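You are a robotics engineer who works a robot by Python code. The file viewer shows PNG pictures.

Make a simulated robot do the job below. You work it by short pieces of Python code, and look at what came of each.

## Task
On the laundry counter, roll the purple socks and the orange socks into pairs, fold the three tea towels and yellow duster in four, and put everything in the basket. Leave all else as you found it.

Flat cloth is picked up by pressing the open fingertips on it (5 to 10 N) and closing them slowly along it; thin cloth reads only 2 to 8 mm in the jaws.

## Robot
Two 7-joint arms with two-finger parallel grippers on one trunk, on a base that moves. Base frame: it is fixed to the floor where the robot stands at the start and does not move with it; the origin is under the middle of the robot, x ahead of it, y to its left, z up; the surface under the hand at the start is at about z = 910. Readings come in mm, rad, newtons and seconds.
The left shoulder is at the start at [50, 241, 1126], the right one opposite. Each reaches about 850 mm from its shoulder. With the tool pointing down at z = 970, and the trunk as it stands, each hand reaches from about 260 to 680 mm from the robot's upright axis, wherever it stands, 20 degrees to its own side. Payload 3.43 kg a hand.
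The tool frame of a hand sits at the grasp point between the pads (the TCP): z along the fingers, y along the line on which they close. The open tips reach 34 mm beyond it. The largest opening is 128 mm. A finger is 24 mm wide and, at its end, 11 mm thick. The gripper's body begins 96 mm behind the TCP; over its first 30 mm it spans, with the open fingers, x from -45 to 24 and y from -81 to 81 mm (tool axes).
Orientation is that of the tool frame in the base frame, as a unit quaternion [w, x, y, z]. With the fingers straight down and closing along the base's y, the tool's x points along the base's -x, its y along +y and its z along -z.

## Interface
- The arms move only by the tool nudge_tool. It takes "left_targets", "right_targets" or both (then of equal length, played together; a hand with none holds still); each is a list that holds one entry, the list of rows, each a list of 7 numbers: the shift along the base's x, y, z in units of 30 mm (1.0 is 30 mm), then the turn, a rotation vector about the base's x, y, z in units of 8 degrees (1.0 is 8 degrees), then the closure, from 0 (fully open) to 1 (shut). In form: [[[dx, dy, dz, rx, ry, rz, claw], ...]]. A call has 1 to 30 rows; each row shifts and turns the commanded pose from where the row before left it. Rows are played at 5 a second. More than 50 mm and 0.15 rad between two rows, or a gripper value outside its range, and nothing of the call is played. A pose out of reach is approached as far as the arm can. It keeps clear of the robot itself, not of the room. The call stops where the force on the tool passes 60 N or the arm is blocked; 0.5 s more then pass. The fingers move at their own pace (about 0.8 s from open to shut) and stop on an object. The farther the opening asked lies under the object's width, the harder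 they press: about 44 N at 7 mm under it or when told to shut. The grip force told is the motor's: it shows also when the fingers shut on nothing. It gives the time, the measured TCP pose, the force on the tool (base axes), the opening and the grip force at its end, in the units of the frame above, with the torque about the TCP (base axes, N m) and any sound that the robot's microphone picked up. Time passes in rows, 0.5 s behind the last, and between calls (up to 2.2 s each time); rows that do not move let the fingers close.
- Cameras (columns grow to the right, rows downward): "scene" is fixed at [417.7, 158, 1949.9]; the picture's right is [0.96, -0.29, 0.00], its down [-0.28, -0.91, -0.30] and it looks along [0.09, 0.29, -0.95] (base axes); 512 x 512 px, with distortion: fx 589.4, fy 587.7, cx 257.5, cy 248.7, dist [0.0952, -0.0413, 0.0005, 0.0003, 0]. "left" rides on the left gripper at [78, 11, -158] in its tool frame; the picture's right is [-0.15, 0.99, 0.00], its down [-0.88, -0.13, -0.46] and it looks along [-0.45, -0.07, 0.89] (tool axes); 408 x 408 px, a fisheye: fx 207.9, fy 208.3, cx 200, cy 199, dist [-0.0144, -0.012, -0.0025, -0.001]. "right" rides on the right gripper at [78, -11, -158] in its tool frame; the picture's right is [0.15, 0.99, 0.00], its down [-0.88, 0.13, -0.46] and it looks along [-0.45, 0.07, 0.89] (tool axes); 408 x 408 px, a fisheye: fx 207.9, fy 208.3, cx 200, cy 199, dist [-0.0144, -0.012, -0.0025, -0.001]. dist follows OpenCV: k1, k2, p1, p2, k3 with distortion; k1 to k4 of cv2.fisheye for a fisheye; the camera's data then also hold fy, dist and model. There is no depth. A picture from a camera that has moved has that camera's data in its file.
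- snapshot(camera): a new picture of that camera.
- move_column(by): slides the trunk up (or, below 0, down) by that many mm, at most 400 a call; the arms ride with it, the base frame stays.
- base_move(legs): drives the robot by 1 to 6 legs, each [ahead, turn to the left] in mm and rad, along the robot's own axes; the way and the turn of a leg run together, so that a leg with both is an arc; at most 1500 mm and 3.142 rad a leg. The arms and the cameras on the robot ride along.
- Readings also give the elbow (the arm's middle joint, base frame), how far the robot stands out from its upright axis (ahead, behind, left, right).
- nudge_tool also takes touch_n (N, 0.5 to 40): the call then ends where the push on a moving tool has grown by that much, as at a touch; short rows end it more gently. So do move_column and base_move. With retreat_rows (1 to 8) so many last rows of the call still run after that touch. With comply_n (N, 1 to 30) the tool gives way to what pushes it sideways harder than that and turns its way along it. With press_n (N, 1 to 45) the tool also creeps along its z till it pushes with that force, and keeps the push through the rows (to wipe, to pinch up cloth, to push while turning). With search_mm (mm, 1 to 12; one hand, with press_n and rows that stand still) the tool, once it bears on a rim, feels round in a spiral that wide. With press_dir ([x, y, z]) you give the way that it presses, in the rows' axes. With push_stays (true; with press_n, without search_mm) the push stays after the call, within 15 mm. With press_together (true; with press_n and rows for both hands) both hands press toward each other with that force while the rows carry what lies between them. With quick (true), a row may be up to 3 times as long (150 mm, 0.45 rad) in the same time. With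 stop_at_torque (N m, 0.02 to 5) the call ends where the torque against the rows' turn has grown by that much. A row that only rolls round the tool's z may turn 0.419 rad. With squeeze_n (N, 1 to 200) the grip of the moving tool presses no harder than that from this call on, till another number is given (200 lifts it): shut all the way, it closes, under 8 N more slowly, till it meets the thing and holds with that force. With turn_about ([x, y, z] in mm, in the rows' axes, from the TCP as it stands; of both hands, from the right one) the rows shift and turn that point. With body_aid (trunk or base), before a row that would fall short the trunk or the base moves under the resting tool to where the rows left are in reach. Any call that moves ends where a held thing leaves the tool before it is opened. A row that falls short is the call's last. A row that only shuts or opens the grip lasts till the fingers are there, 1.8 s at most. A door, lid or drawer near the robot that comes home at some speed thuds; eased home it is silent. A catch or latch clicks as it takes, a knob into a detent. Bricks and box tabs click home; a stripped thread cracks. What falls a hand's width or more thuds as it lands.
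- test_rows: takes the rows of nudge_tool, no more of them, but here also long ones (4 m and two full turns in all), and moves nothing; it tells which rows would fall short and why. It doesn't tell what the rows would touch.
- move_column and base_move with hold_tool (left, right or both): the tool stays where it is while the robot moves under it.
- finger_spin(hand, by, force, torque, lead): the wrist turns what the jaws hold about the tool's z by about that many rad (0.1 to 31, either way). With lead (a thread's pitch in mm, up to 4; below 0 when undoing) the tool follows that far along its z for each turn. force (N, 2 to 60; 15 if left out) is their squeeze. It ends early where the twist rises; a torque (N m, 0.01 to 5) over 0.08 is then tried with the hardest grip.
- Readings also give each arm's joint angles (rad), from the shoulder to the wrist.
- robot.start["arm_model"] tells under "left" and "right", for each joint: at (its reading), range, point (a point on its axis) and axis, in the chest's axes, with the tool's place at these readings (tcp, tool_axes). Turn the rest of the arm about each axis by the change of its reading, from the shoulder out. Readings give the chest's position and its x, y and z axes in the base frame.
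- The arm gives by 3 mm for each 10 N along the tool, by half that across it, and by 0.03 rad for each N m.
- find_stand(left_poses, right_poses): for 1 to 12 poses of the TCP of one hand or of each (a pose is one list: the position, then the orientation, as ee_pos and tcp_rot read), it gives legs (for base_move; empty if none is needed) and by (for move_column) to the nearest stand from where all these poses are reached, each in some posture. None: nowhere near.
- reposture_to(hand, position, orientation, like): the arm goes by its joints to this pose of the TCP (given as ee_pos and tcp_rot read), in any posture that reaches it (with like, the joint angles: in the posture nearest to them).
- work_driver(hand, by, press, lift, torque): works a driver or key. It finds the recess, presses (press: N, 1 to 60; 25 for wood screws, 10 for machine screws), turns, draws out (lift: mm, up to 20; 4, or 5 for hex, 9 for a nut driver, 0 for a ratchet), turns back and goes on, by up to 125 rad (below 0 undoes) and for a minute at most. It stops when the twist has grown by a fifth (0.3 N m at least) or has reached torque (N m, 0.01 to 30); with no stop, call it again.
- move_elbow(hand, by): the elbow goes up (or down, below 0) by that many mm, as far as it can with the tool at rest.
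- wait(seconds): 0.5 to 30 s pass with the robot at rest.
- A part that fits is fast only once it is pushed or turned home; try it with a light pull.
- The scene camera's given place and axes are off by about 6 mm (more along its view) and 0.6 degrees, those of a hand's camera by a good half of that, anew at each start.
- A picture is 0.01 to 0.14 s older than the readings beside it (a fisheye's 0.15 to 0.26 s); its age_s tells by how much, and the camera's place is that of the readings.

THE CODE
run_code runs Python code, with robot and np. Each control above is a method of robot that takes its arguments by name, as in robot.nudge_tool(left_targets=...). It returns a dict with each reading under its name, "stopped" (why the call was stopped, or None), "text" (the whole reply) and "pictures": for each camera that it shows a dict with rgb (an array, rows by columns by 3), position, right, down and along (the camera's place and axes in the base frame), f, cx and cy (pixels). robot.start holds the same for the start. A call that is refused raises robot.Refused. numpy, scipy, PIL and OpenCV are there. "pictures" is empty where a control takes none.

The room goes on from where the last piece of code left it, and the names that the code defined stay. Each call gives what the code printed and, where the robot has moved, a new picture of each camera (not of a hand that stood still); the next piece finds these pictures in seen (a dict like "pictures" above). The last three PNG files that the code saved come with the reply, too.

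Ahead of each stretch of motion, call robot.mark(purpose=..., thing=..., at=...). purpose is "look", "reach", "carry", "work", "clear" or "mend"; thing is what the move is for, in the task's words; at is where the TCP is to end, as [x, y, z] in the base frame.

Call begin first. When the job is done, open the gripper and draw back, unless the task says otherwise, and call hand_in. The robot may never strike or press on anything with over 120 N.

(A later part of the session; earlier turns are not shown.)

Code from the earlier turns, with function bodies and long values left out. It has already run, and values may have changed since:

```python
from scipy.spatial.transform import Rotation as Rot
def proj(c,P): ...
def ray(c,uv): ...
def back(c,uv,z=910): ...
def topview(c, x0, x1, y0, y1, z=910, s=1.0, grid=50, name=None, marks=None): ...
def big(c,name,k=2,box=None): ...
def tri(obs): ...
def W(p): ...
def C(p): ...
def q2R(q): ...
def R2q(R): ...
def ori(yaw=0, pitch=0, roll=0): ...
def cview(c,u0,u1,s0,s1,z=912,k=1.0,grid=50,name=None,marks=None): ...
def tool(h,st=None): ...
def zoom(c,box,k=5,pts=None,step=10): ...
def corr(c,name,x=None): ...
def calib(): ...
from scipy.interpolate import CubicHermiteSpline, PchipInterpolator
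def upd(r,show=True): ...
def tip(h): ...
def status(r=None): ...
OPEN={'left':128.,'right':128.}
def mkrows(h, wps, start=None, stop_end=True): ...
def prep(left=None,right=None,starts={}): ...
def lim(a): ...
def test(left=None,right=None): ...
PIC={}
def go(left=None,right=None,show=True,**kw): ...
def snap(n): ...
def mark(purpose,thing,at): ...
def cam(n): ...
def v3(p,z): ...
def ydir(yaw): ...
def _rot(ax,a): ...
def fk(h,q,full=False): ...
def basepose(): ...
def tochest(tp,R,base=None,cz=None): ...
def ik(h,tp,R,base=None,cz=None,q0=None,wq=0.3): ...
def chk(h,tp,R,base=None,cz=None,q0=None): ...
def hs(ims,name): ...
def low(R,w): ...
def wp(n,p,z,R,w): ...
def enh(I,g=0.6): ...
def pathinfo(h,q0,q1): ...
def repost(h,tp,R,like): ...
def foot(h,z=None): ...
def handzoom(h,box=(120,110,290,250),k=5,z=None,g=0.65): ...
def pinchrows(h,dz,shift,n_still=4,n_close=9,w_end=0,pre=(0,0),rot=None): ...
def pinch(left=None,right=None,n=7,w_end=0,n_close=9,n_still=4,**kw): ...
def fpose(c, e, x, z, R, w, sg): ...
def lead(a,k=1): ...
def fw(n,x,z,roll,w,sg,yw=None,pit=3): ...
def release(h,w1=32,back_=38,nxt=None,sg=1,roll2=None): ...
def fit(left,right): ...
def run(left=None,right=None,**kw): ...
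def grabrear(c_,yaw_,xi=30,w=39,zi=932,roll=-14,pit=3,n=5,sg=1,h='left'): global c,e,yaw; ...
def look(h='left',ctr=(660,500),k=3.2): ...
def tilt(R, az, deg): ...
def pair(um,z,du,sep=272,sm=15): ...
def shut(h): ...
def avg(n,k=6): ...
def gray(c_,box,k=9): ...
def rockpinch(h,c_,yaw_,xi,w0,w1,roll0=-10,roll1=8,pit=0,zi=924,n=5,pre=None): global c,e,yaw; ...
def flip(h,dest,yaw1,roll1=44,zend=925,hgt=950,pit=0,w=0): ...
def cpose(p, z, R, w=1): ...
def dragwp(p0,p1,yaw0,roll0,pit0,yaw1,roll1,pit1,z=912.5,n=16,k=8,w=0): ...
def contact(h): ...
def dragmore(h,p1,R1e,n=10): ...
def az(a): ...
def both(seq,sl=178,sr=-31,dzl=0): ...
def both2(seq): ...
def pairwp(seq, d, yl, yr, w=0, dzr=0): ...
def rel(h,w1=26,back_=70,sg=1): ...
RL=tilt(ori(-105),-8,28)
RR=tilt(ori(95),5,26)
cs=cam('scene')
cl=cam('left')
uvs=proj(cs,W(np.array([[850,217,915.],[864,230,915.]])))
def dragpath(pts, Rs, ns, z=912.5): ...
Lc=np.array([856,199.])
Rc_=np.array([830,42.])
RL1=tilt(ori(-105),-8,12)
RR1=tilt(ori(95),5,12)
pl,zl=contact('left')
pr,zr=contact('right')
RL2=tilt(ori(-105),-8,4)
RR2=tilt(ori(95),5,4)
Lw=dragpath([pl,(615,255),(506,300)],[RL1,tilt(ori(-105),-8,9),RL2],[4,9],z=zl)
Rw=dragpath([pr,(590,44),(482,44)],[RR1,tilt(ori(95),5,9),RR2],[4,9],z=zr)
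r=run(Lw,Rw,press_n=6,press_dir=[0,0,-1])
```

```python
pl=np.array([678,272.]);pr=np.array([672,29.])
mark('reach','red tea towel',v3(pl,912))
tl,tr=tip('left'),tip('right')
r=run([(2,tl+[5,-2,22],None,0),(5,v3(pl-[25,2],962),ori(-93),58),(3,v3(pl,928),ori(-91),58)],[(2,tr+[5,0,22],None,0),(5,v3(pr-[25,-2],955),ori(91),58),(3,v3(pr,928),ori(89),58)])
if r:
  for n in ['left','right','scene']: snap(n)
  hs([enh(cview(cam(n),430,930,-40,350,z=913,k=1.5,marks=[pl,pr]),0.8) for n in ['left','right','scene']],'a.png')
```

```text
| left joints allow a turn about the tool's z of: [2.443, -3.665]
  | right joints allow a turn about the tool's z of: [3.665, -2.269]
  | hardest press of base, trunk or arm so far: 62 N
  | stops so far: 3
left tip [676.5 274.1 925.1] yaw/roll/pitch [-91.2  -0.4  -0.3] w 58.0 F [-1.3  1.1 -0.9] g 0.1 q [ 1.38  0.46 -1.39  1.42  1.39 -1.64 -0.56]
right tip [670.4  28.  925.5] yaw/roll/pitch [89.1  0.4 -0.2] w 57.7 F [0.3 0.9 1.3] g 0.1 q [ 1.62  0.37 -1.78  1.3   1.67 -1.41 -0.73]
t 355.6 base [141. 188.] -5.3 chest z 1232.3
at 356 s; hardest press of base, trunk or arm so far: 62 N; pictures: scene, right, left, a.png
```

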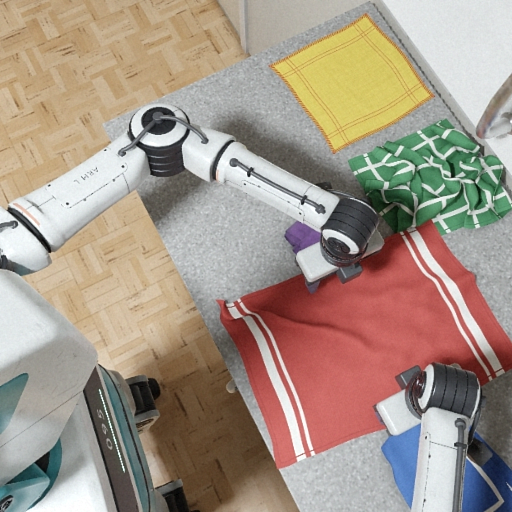

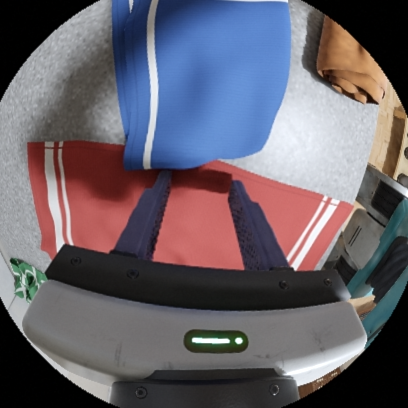

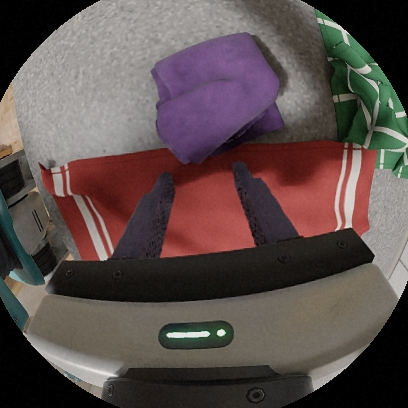

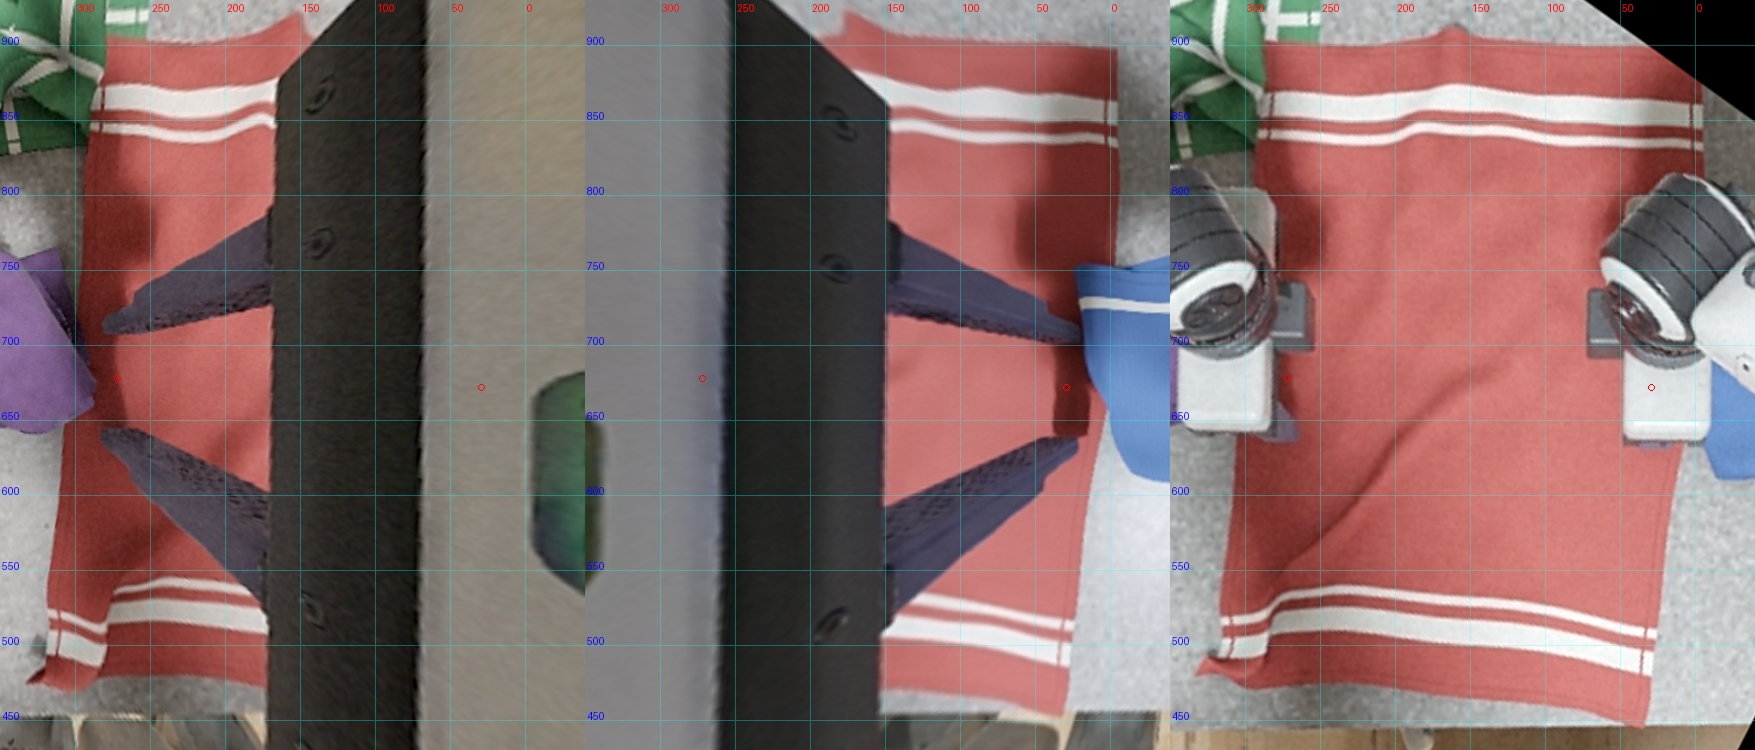

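```python
r=pinch(left=(-12,(0,0),(2,-2)),right=(-12,(0,0),(2,4)),n=7,n_still=3,n_close=9)
for n in ['left','right']: snap(n)
hs([handzoom('left',(110,100,300,250),4),handzoom('right',(110,100,300,250),4)],'a.png')
```

```text
| left joints allow a turn about the tool's z of: [2.443, -3.665]
  | right joints allow a turn about the tool's z of: [3.665, -2.269]
  | hardest press of base, trunk or arm so far: 62 N
  | stops so far: 3
left tip [678.8 271.4 911.6] yaw/roll/pitch [-91.3   0.3  -0.1] w 2.3 F [0.6 1.2 6.6] g 44.2 q [ 1.35  0.46 -1.4   1.42  1.36 -1.61 -0.56]
right tip [673.2  32.9 911.5] yaw/roll/pitch [89.   0.3 -0.2] w 2.6 F [ 0.9 -0.3  7. ] g 44.2 q [ 1.59  0.35 -1.78  1.27  1.65 -1.39 -0.73]
t 360.3 base [141. 188.] -5.4 chest z 1232.3
at 360 s; hardest press of base, trunk or arm so far: 62 N; pictures: scene, right, left, a.png
```

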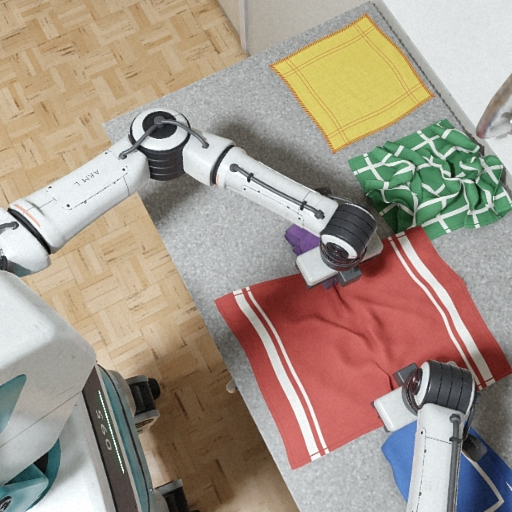

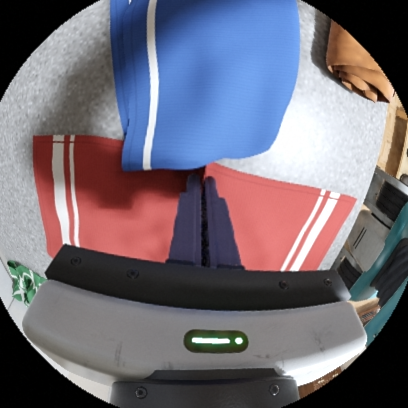

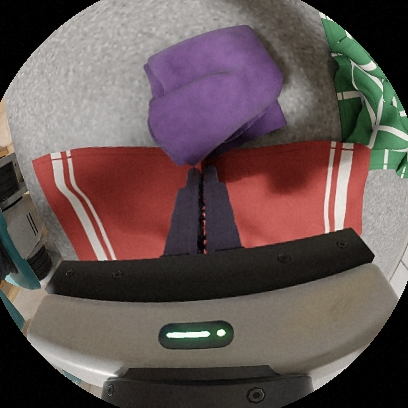

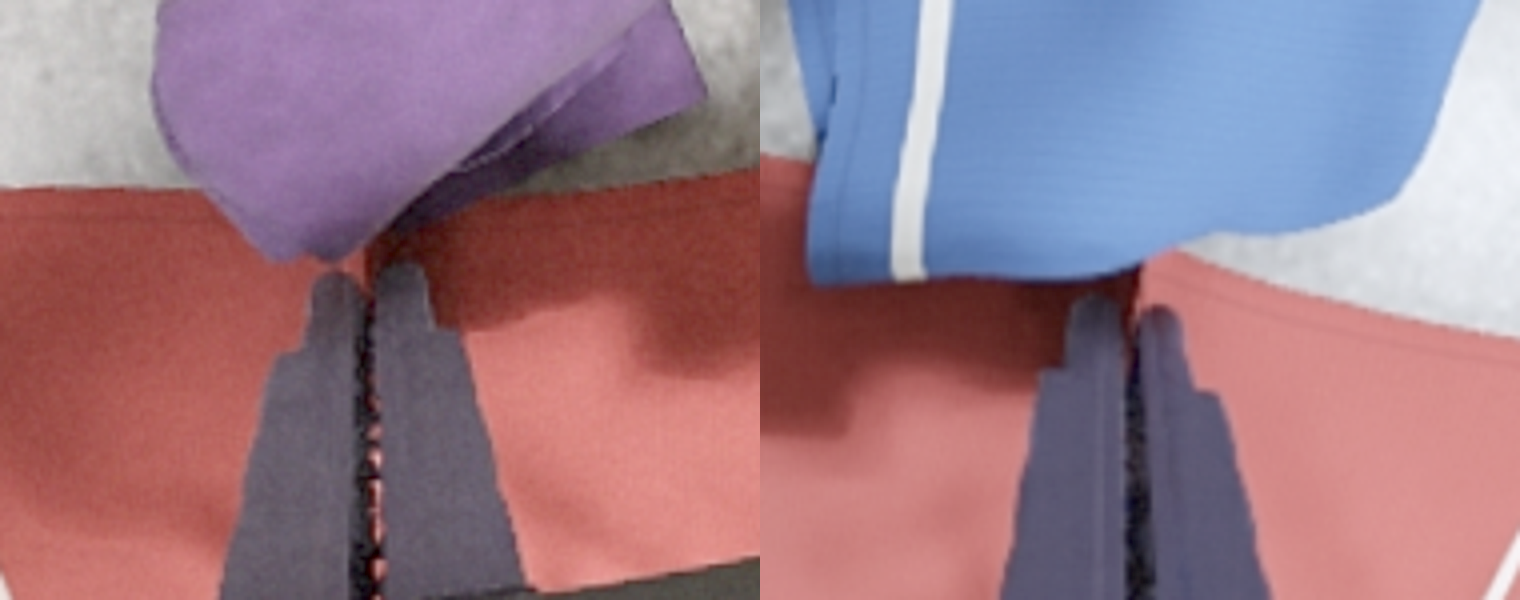

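```python
mark('work','red tea towel',(745,271,1130))
Lw=[(3,(668,259,924),ori(-90),0),(3,(662,260,975),ori(-90),0),(4,(690,268,1085),tilt(ori(-90),0,8),0),(4,(742,271,1130),tilt(ori(-90),0,20),0)]
Rw=[(3,(664,50,924),ori(90),0),(3,(660,48,975),ori(90),0),(4,(690,36,1085),tilt(ori(90),0,8),0),(4,(742,31,1130),tilt(ori(90),0,20),0)]
r=run(Lw,Rw)
if r:
  for n in ['left','right','scene']: snap(n)
  hs([handzoom('left',(110,70,300,260),4),handzoom('right',(110,70,300,260),4)],'a.png')
```

```text
| left joints allow a turn about the tool's z of: [2.443, -3.665]
  | right joints allow a turn about the tool's z of: [3.665, -2.269]
  | hardest press of base, trunk or arm so far: 62 N
  | stops so far: 3
left tip [ 741.5  271.7 1126.1] yaw/roll/pitch [-89.9  19.5   0.1] w 2.3 F [-0.8  1.2 -0.4] g 43.8 q [ 1.73  0.45 -1.32  1.44  1.37 -1.74 -0.53]
right tip [ 740.6   31.  1125.3] yaw/roll/pitch [ 90.4 -19.8  -0. ] w 2.3 F [ 0.8  0.4 -1. ] g 43.9 q [ 1.91  0.39 -1.62  1.31  1.6  -1.49 -0.74]
t 364.2 base [141. 188.] -5.3 chest z 1230.4
at 365 s; hardest press of base, trunk or arm so far: 62 N; pictures: scene, right, left, a.png
```

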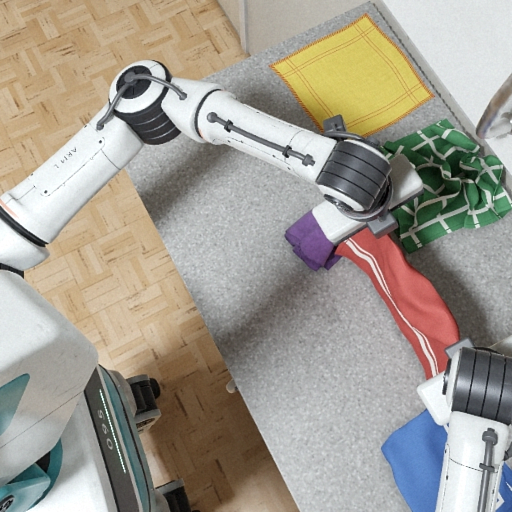

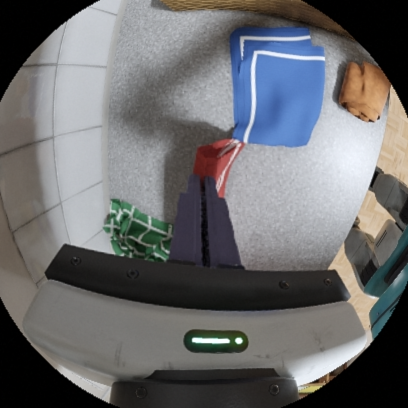

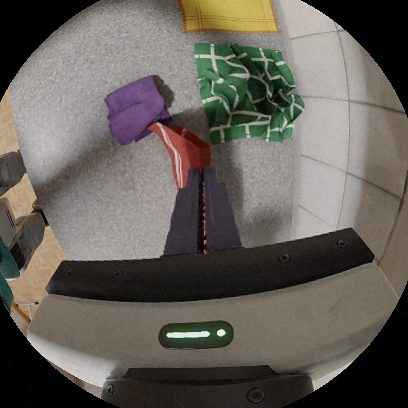

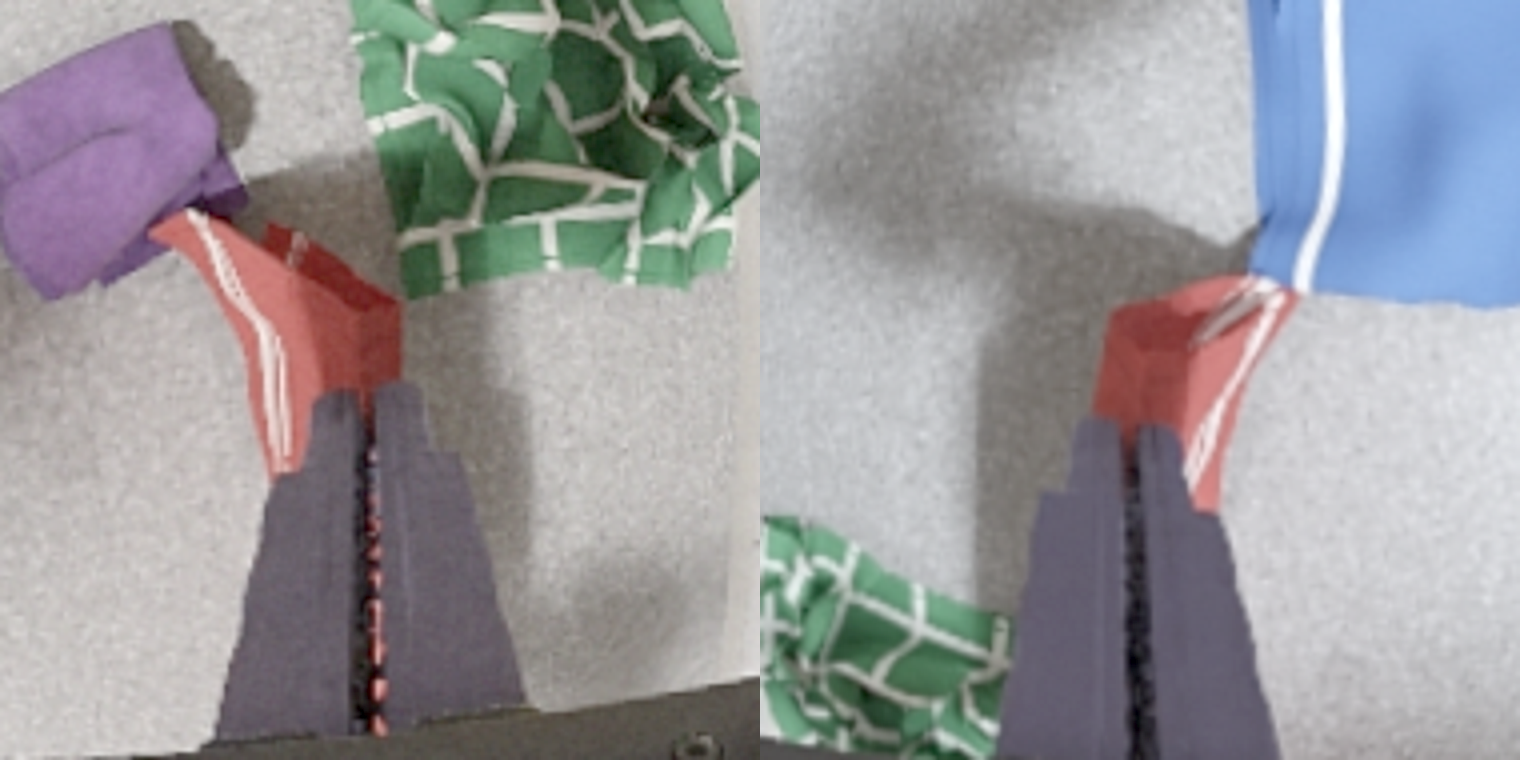

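```python
PIC.update(seen)
for n in ['left','right','scene']: snap(n)
hs([handzoom('left',(130,100,260,230),5),handzoom('right',(150,100,280,230),5),enh(cview(cam('scene'),640,860,-20,330,z=925,k=2),0.8)],'a.png')
```

```text
at 365 s; hardest press of base, trunk or arm so far: 62 N; pictures: a.png
```

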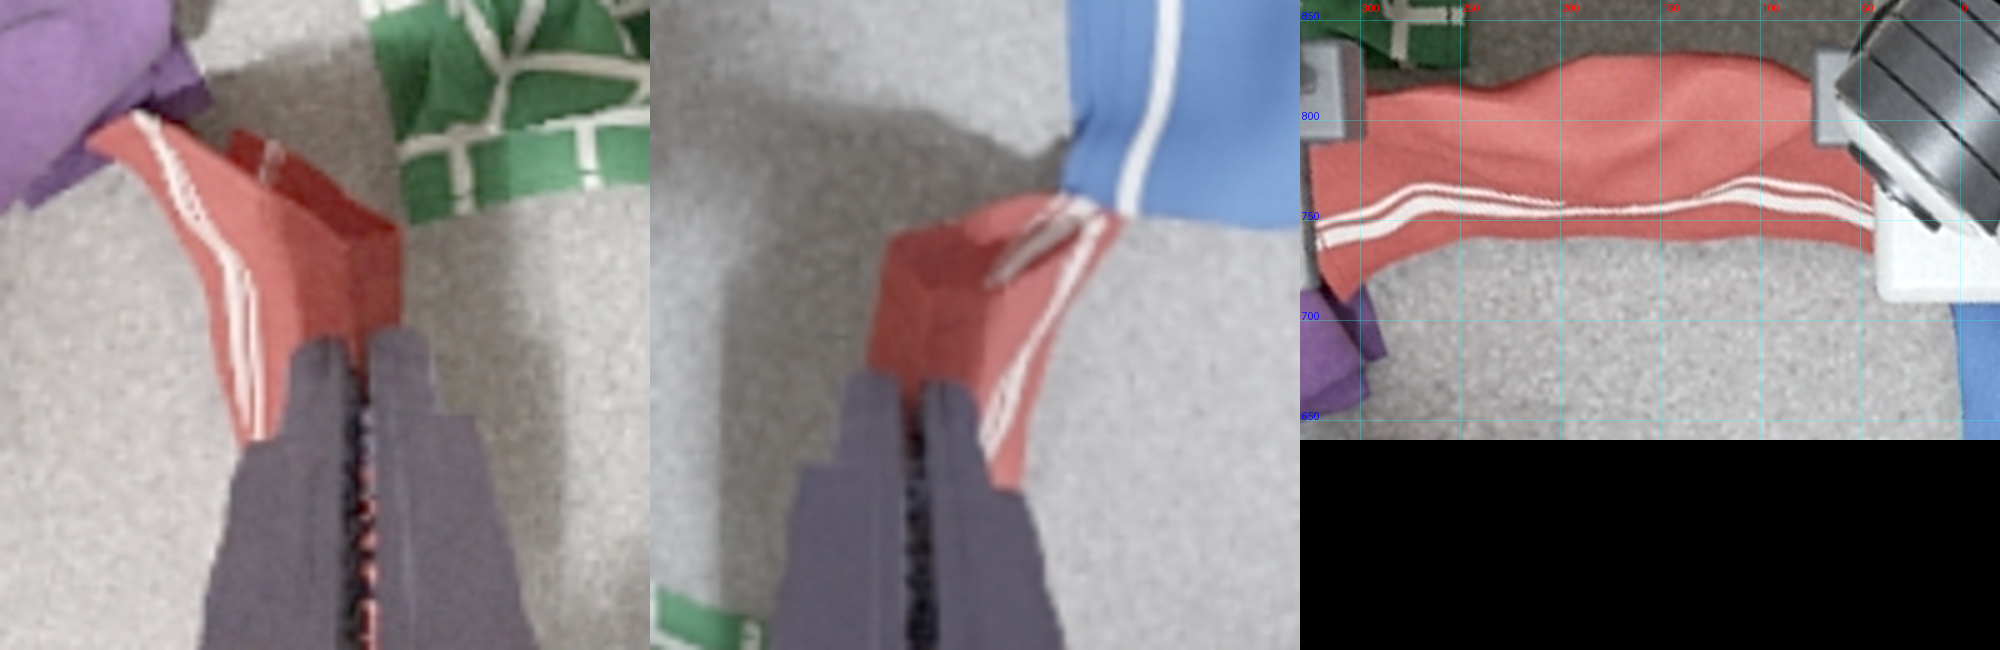

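```python
mark('work','red tea towel',(490,271,921))
seq=[(2,714,1116,21),(2,657,1098,23),(2,601,1072,25),(2,556,1024,28),(2,521,973,31),(2,498,938,33),(2,488,924,33)]
Lw=[(n,(u,270,z),tilt(ori(-90),0,t_),0) for n,u,z,t_ in seq]
Rw=[(n,(u,30,z),tilt(ori(90),0,t_),0) for n,u,z,t_ in seq]
chk('left',Lw[-1][1],Lw[-1][2]);chk('right',Rw[-1][1],Rw[-1][2])
r=run(Lw,Rw)
if r:
  for n in ['left','right','scene']: snap(n)
  hs([enh(cview(cam(n),430,780,-40,350,z=915,k=1.5),0.8) for n in ['left','right','scene']],'a.png')
```

```text
left [488 270 924] base None q [ 2.1   0.04 -2.32  2.49  0.98 -1.21  1.08] err 15.1
right [488  30 924] base None q [ 0.52  0.52 -1.    2.49  0.28 -1.99 -0.46] err 20.5
left hand would fall short: row 11, 12 (row 11: joint 4 at its end (1 is at the shoulder); short by 13.0 mm and 0.017 rad; the last pose is in reach with the trunk moved by -200.0 mm; with body_aid the robot looks for a place from which the rows are in reach)
right hand would fall short: row 11, 12, 13 (row 11: joint 4 at its end (1 is at the shoulder); short by 21.0 mm and 0.017 rad; the last pose is in reach with the trunk moved by -250.0 mm; with body_aid the robot looks for a place from which the rows are in reach)
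at 365 s; hardest press of base, trunk or arm so far: 62 N; pictures: scene
```

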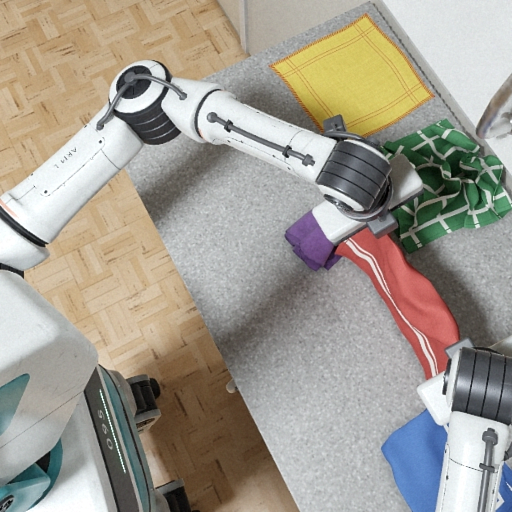

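```python
seq=[(2,714,1116,20),(2,657,1098,20),(2,601,1072,19),(2,556,1024,18),(2,521,973,17),(2,498,938,16),(2,488,921,16)]
Lw=[(n,(u,270,z),tilt(ori(-90),0,t_),0) for n,u,z,t_ in seq]
Rw=[(n,(u,30,z),tilt(ori(90),0,t_),0) for n,u,z,t_ in seq]
chk('left',Lw[-1][1],Lw[-1][2]);chk('right',Rw[-1][1],Rw[-1][2])
r=run(Lw,Rw)
if r:
  for n in ['left','right','scene']: snap(n)
  hs([enh(cview(cam(n),430,780,-40,350,z=915,k=1.5),0.8) for n in ['left','right','scene']],'a.png')
```

```text
left [488 270 921] base None q [ 1.3   0.62 -1.53  2.41  1.06 -1.73  0.26] err 0.0
right [488  30 921] base None q [ 1.59  0.71 -1.8   2.38  1.14 -1.42  0.06] err 0.0
  | left joints allow a turn about the tool's z of: [3.491, -2.793]
  | right joints allow a turn about the tool's z of: [3.316, -3.316]
  | hardest press of base, trunk or arm so far: 62 N
  | stops so far: 3
left tip [487.5 269.5 920.3] yaw/roll/pitch [-89.9  16.2  -0.2] w 2.3 F [-0.   2.   0.1] g 43.6 q [ 1.42  0.6  -1.66  2.41  1.09 -1.65  0.34]
right tip [488.2  29.4 921. ] yaw/roll/pitch [ 89.5 -16.    0.5] w 2.3 F [0.7 0.2 0.5] g 43.6 q [ 1.68  0.7  -1.9   2.39  1.15 -1.35  0.1 ]
t 367.8 base [141. 188.] -5.3 chest z 1232.3
at 368 s; hardest press of base, trunk or arm so far: 62 N; pictures: scene, right, left, a.png
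```

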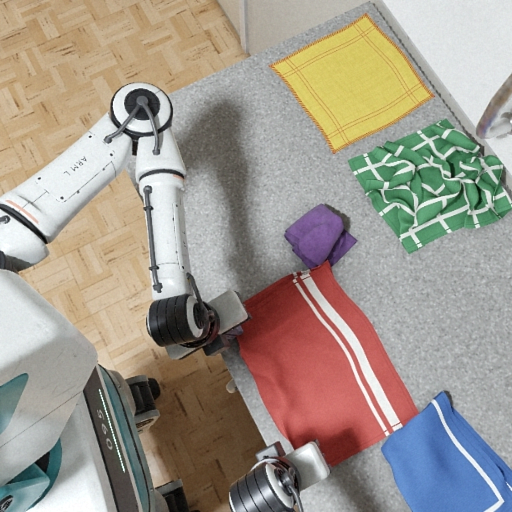

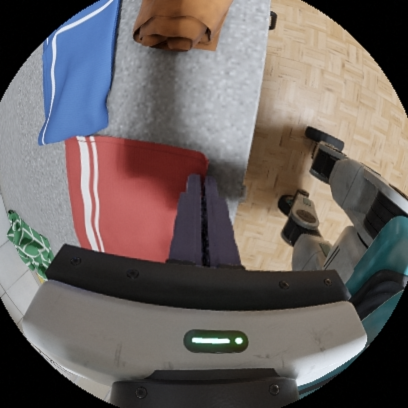

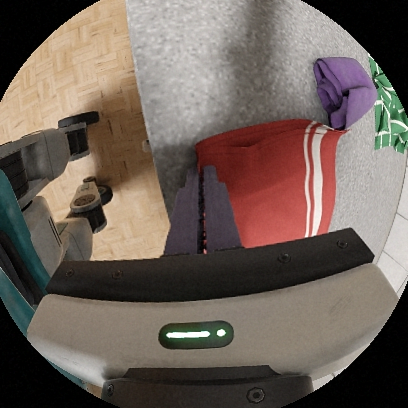

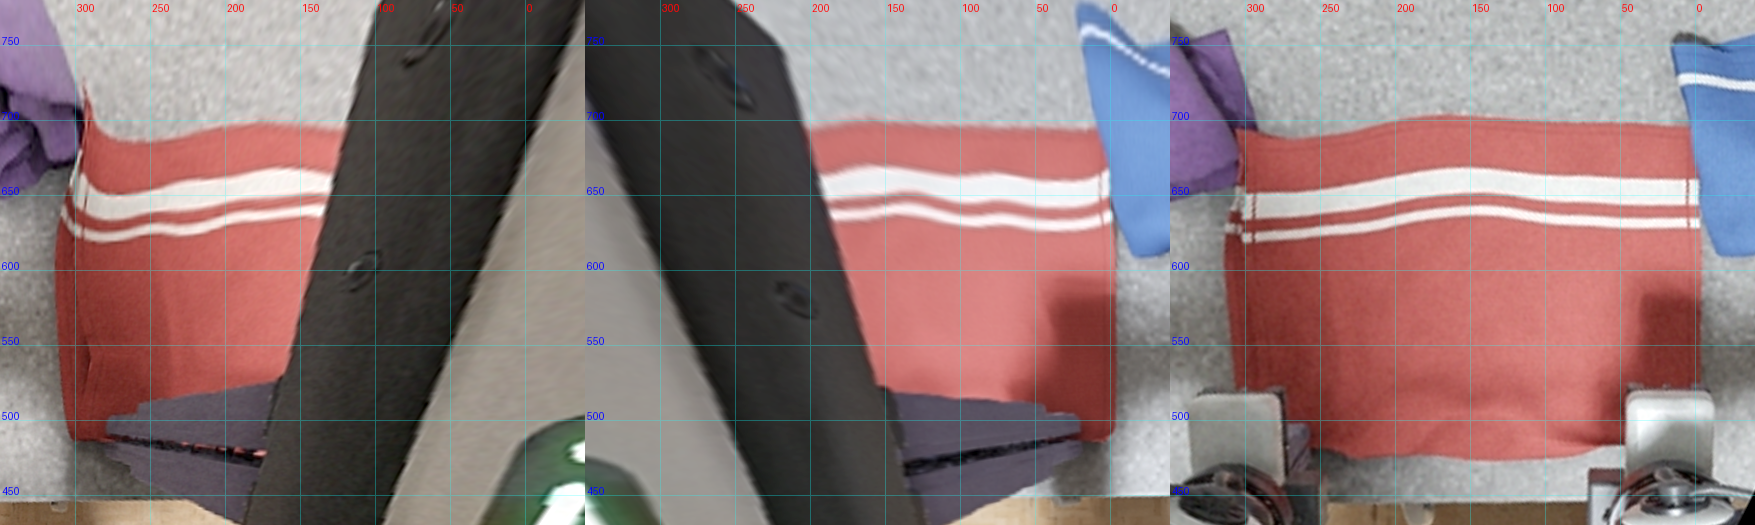

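```python
tl,tr=tip('left'),tip('right'); OPEN['left']=2.3;OPEN['right']=2.3
mark('reach','red tea towel',(679,152,914))
Lw=[(4,tl+[-14,0,-1],None,34),(3,tl+[-22,0,42],tilt(ori(-92),0,12),44),(8,(640,185,972),ori(-152),66),(5,(679,152,931),ori(-180),66)]
Rw=[(4,tr+[-14,0,-1],None,34),(3,tr+[-22,0,42],tilt(ori(88),0,12),44),(8,(480,110,968),ori(28,2),66),(5,(492,152,931),ori(0,0),66)]
r=run(Lw,Rw,ld=1)
if r:
  for n in ['left','right','scene']: snap(n)
  hs([enh(cview(cam(n),430,780,-40,350,z=915,k=1.5),0.8) for n in ['left','right','scene']],'a.png')
```

```text
| left joints allow a turn about the tool's z of: [0.873, -5.061]
  | right joints allow a turn about the tool's z of: [1.396, -4.538]
  | hardest press of base, trunk or arm so far: 62 N
  | stops so far: 3
left tip [680.2 153.1 931.3] yaw/roll/pitch [ 1.798e+02 -1.000e-01  1.000e-01] w 67.1 F [-0.3  0.4 -0.1] g 0.0 q [ 1.49  0.11 -1.55  1.11  1.5  -1.55 -2.05]
right tip [492.4 152.3 930.9] yaw/roll/pitch [ 0.3  0.  -0.2] w 65.8 F [ 0.4 -1.1  1.8] g 0.0 q [ 1.67  0.26 -1.77  1.92  1.6  -1.38  1.55]
t 372.7 base [141. 188.] -5.3 chest z 1232.3
at 373 s; hardest press of base, trunk or arm so far: 62 N; pictures: scene, right, left, a.png
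```

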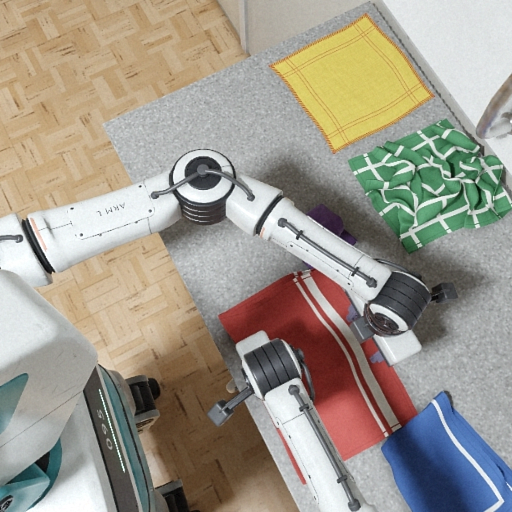

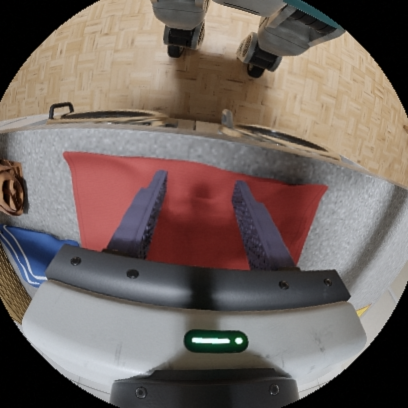

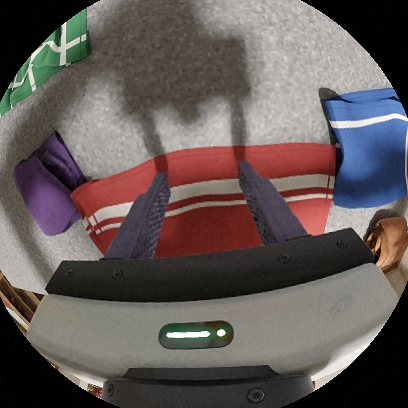

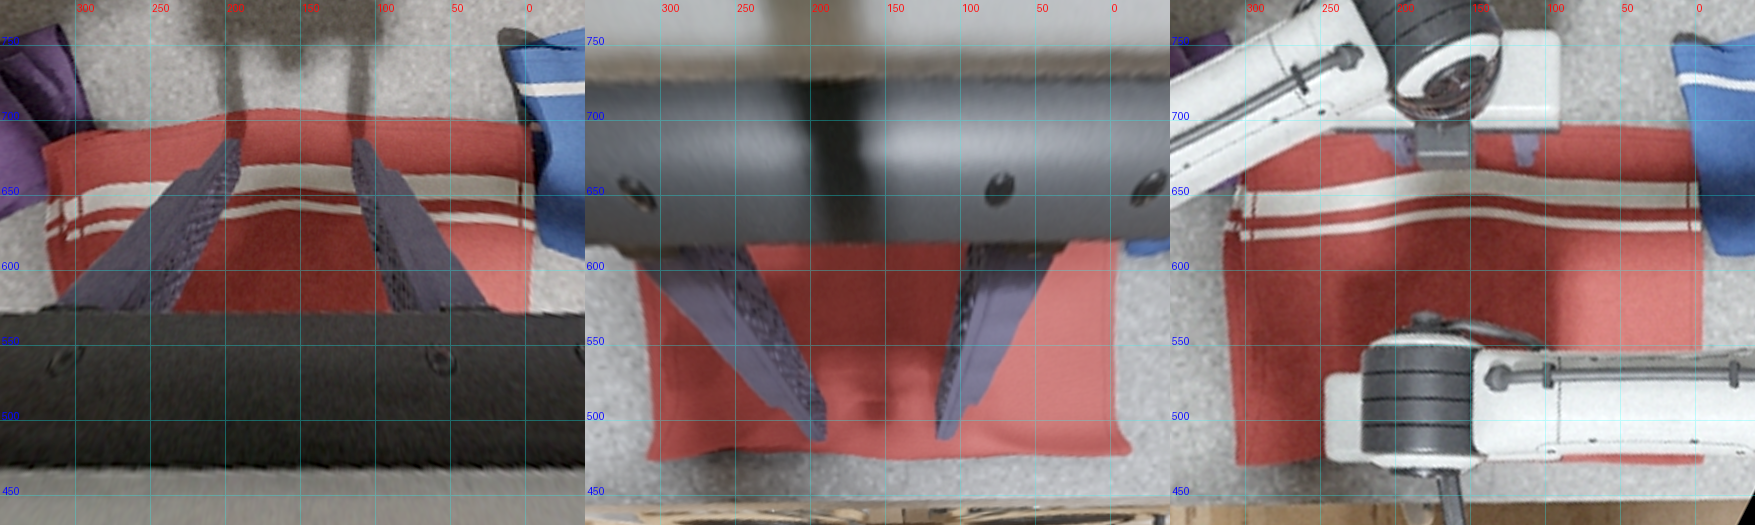

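```python
mark('work','red tea towel',(676,152,1062))
r=pinch(left=(-17,(0,0),(-4,0)),right=(-17,(0,0),(2,0)),n=7,n_still=3,n_close=10)
for n in ['left','right']: snap(n)
hs([handzoom('left',(110,100,300,250),4),handzoom('right',(110,100,300,250),4)],'a.png')
```

```text
| left joints allow a turn about the tool's z of: [0.873, -5.061]
  | right joints allow a turn about the tool's z of: [1.396, -4.538]
  | hardest press of base, trunk or arm so far: 62 N
  | stops so far: 3
left tip [676.2 151.7 912.6] yaw/roll/pitch [179.7   0.   -0.2] w 2.3 F [-0.5  1.1  6.8] g 44.3 q [ 1.46  0.11 -1.56  1.13  1.47 -1.52 -2.04]
right tip [494.  152.5 912.1] yaw/roll/pitch [0.3 0.3 0.3] w 7.3 F [ 2.  -0.1  7.1] g 20.1 q [ 1.63  0.25 -1.79  1.91  1.55 -1.35  1.56]
t 382.9 base [141. 188.] -5.3 chest z 1232.3
at 383 s; hardest press of base, trunk or arm so far: 62 N; pictures: scene, right, left, a.png
```

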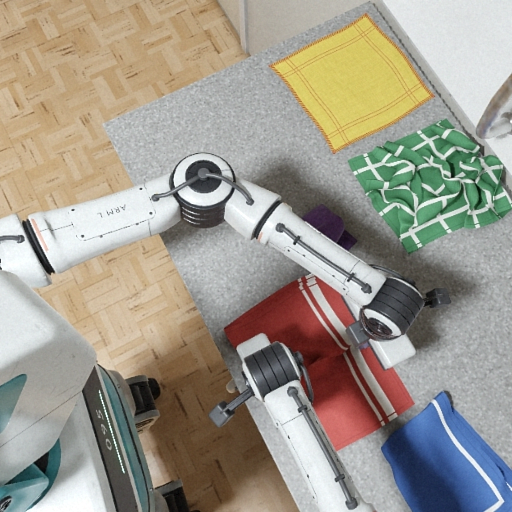

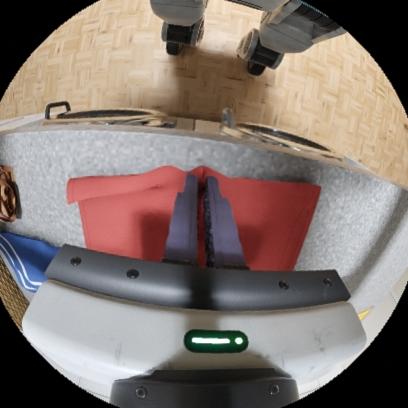

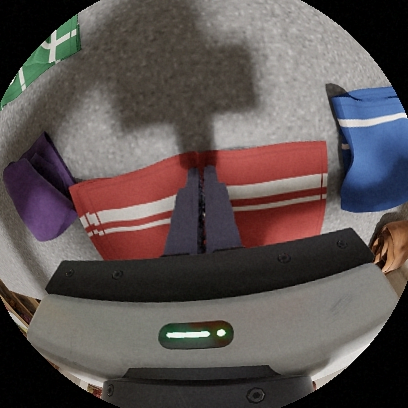

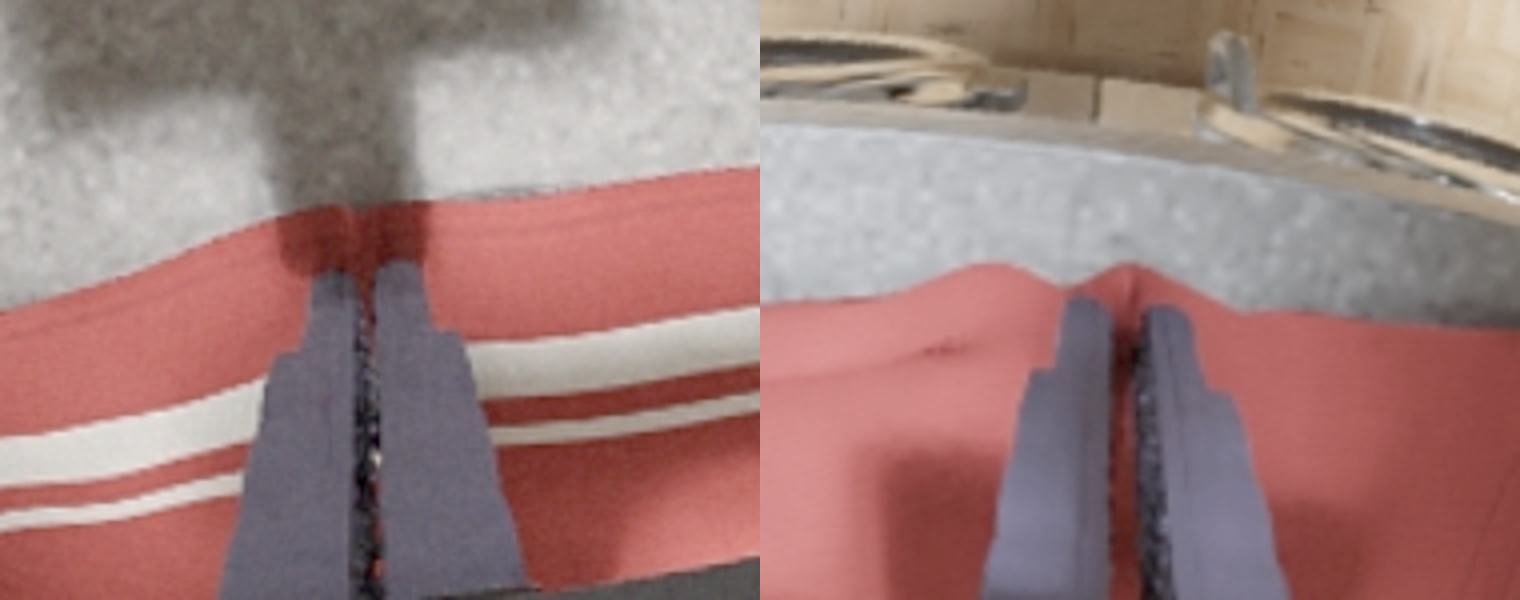

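```python
r=run([(1,None,None,0),(5,(677,152,990),None,0)],[(1,None,None,0),(5,(492,152,990),None,0)])
if r:
  for n in ['left','right','scene']: snap(n)
  hs([handzoom('left',(120,90,290,240),5),handzoom('right',(120,90,290,240),5)],'a.png')
```

```text
| left joints allow a turn about the tool's z of: [0.873, -5.061]
  | right joints allow a turn about the tool's z of: [2.094, -4.538]
  | hardest press of base, trunk or arm so far: 62 N
  | stops so far: 3
left tip [676.3 153.1 985.8] yaw/roll/pitch [ 1.797e+02 -2.000e-01  1.000e-01] w 2.3 F [-0.1  1.4 -0.6] g 43.9 q [ 1.56  0.11 -1.48  1.14  1.52 -1.66 -2.03]
right tip [491.6 151.8 987.6] yaw/roll/pitch [ 0.3 -0.3 -0.1] w 2.1 F [-0.9 -0.7 -0.3] g 44.0 q [ 1.74  0.27 -1.66  1.92  1.72 -1.48  1.54]
t 384.6 base [141. 188.] -5.3 chest z 1232.3
at 385 s; hardest press of base, trunk or arm so far: 62 N; pictures: scene, right, left, a.png
```

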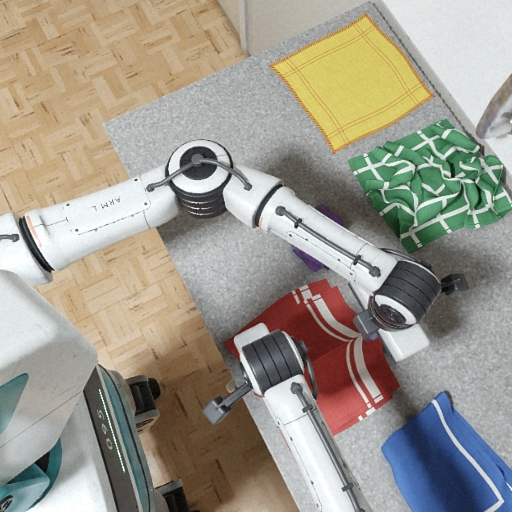

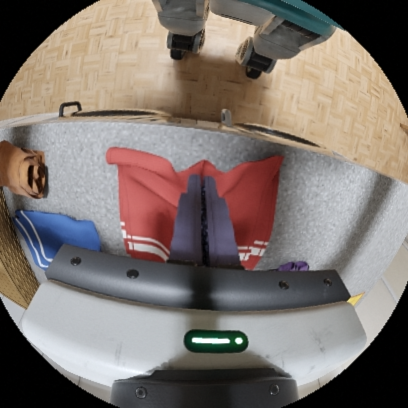

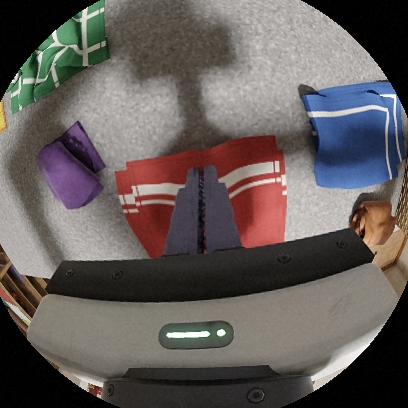

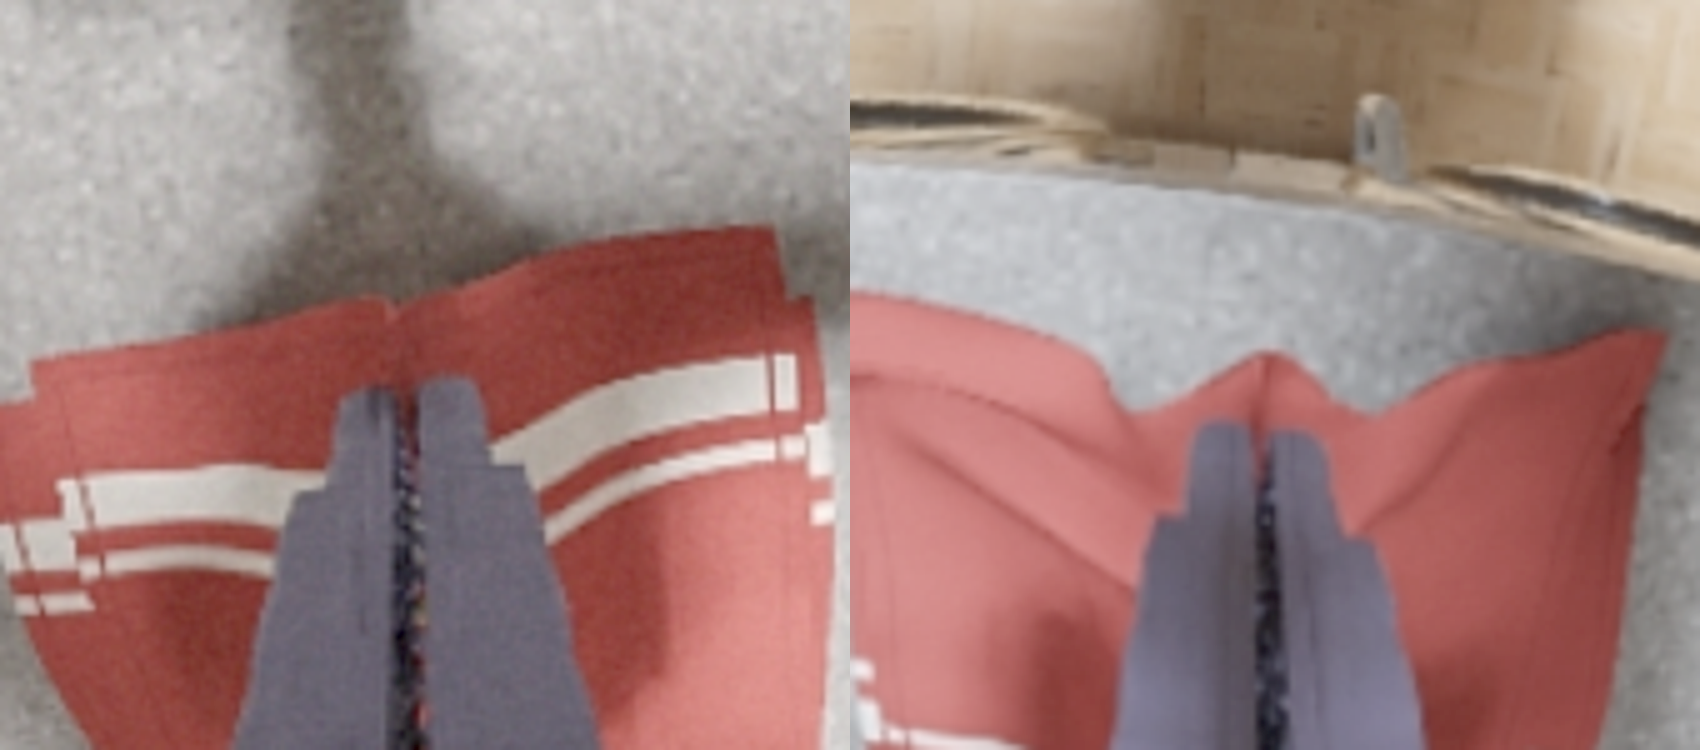

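```python
for n in ['left','right','scene']: avg(n,4)
hs([enh(cview(cam(n),440,740,10,300,z=914,k=2.1,grid=50),0.75) for n in ['left','right','scene']],'a.png')
hs([enh(zoom(cam('left'),(105,120,300,270),8,step=1000),0.7)],'b.png')
```

```text
at 385 s; hardest press of base, trunk or arm so far: 62 N; pictures: a.png, b.png
```

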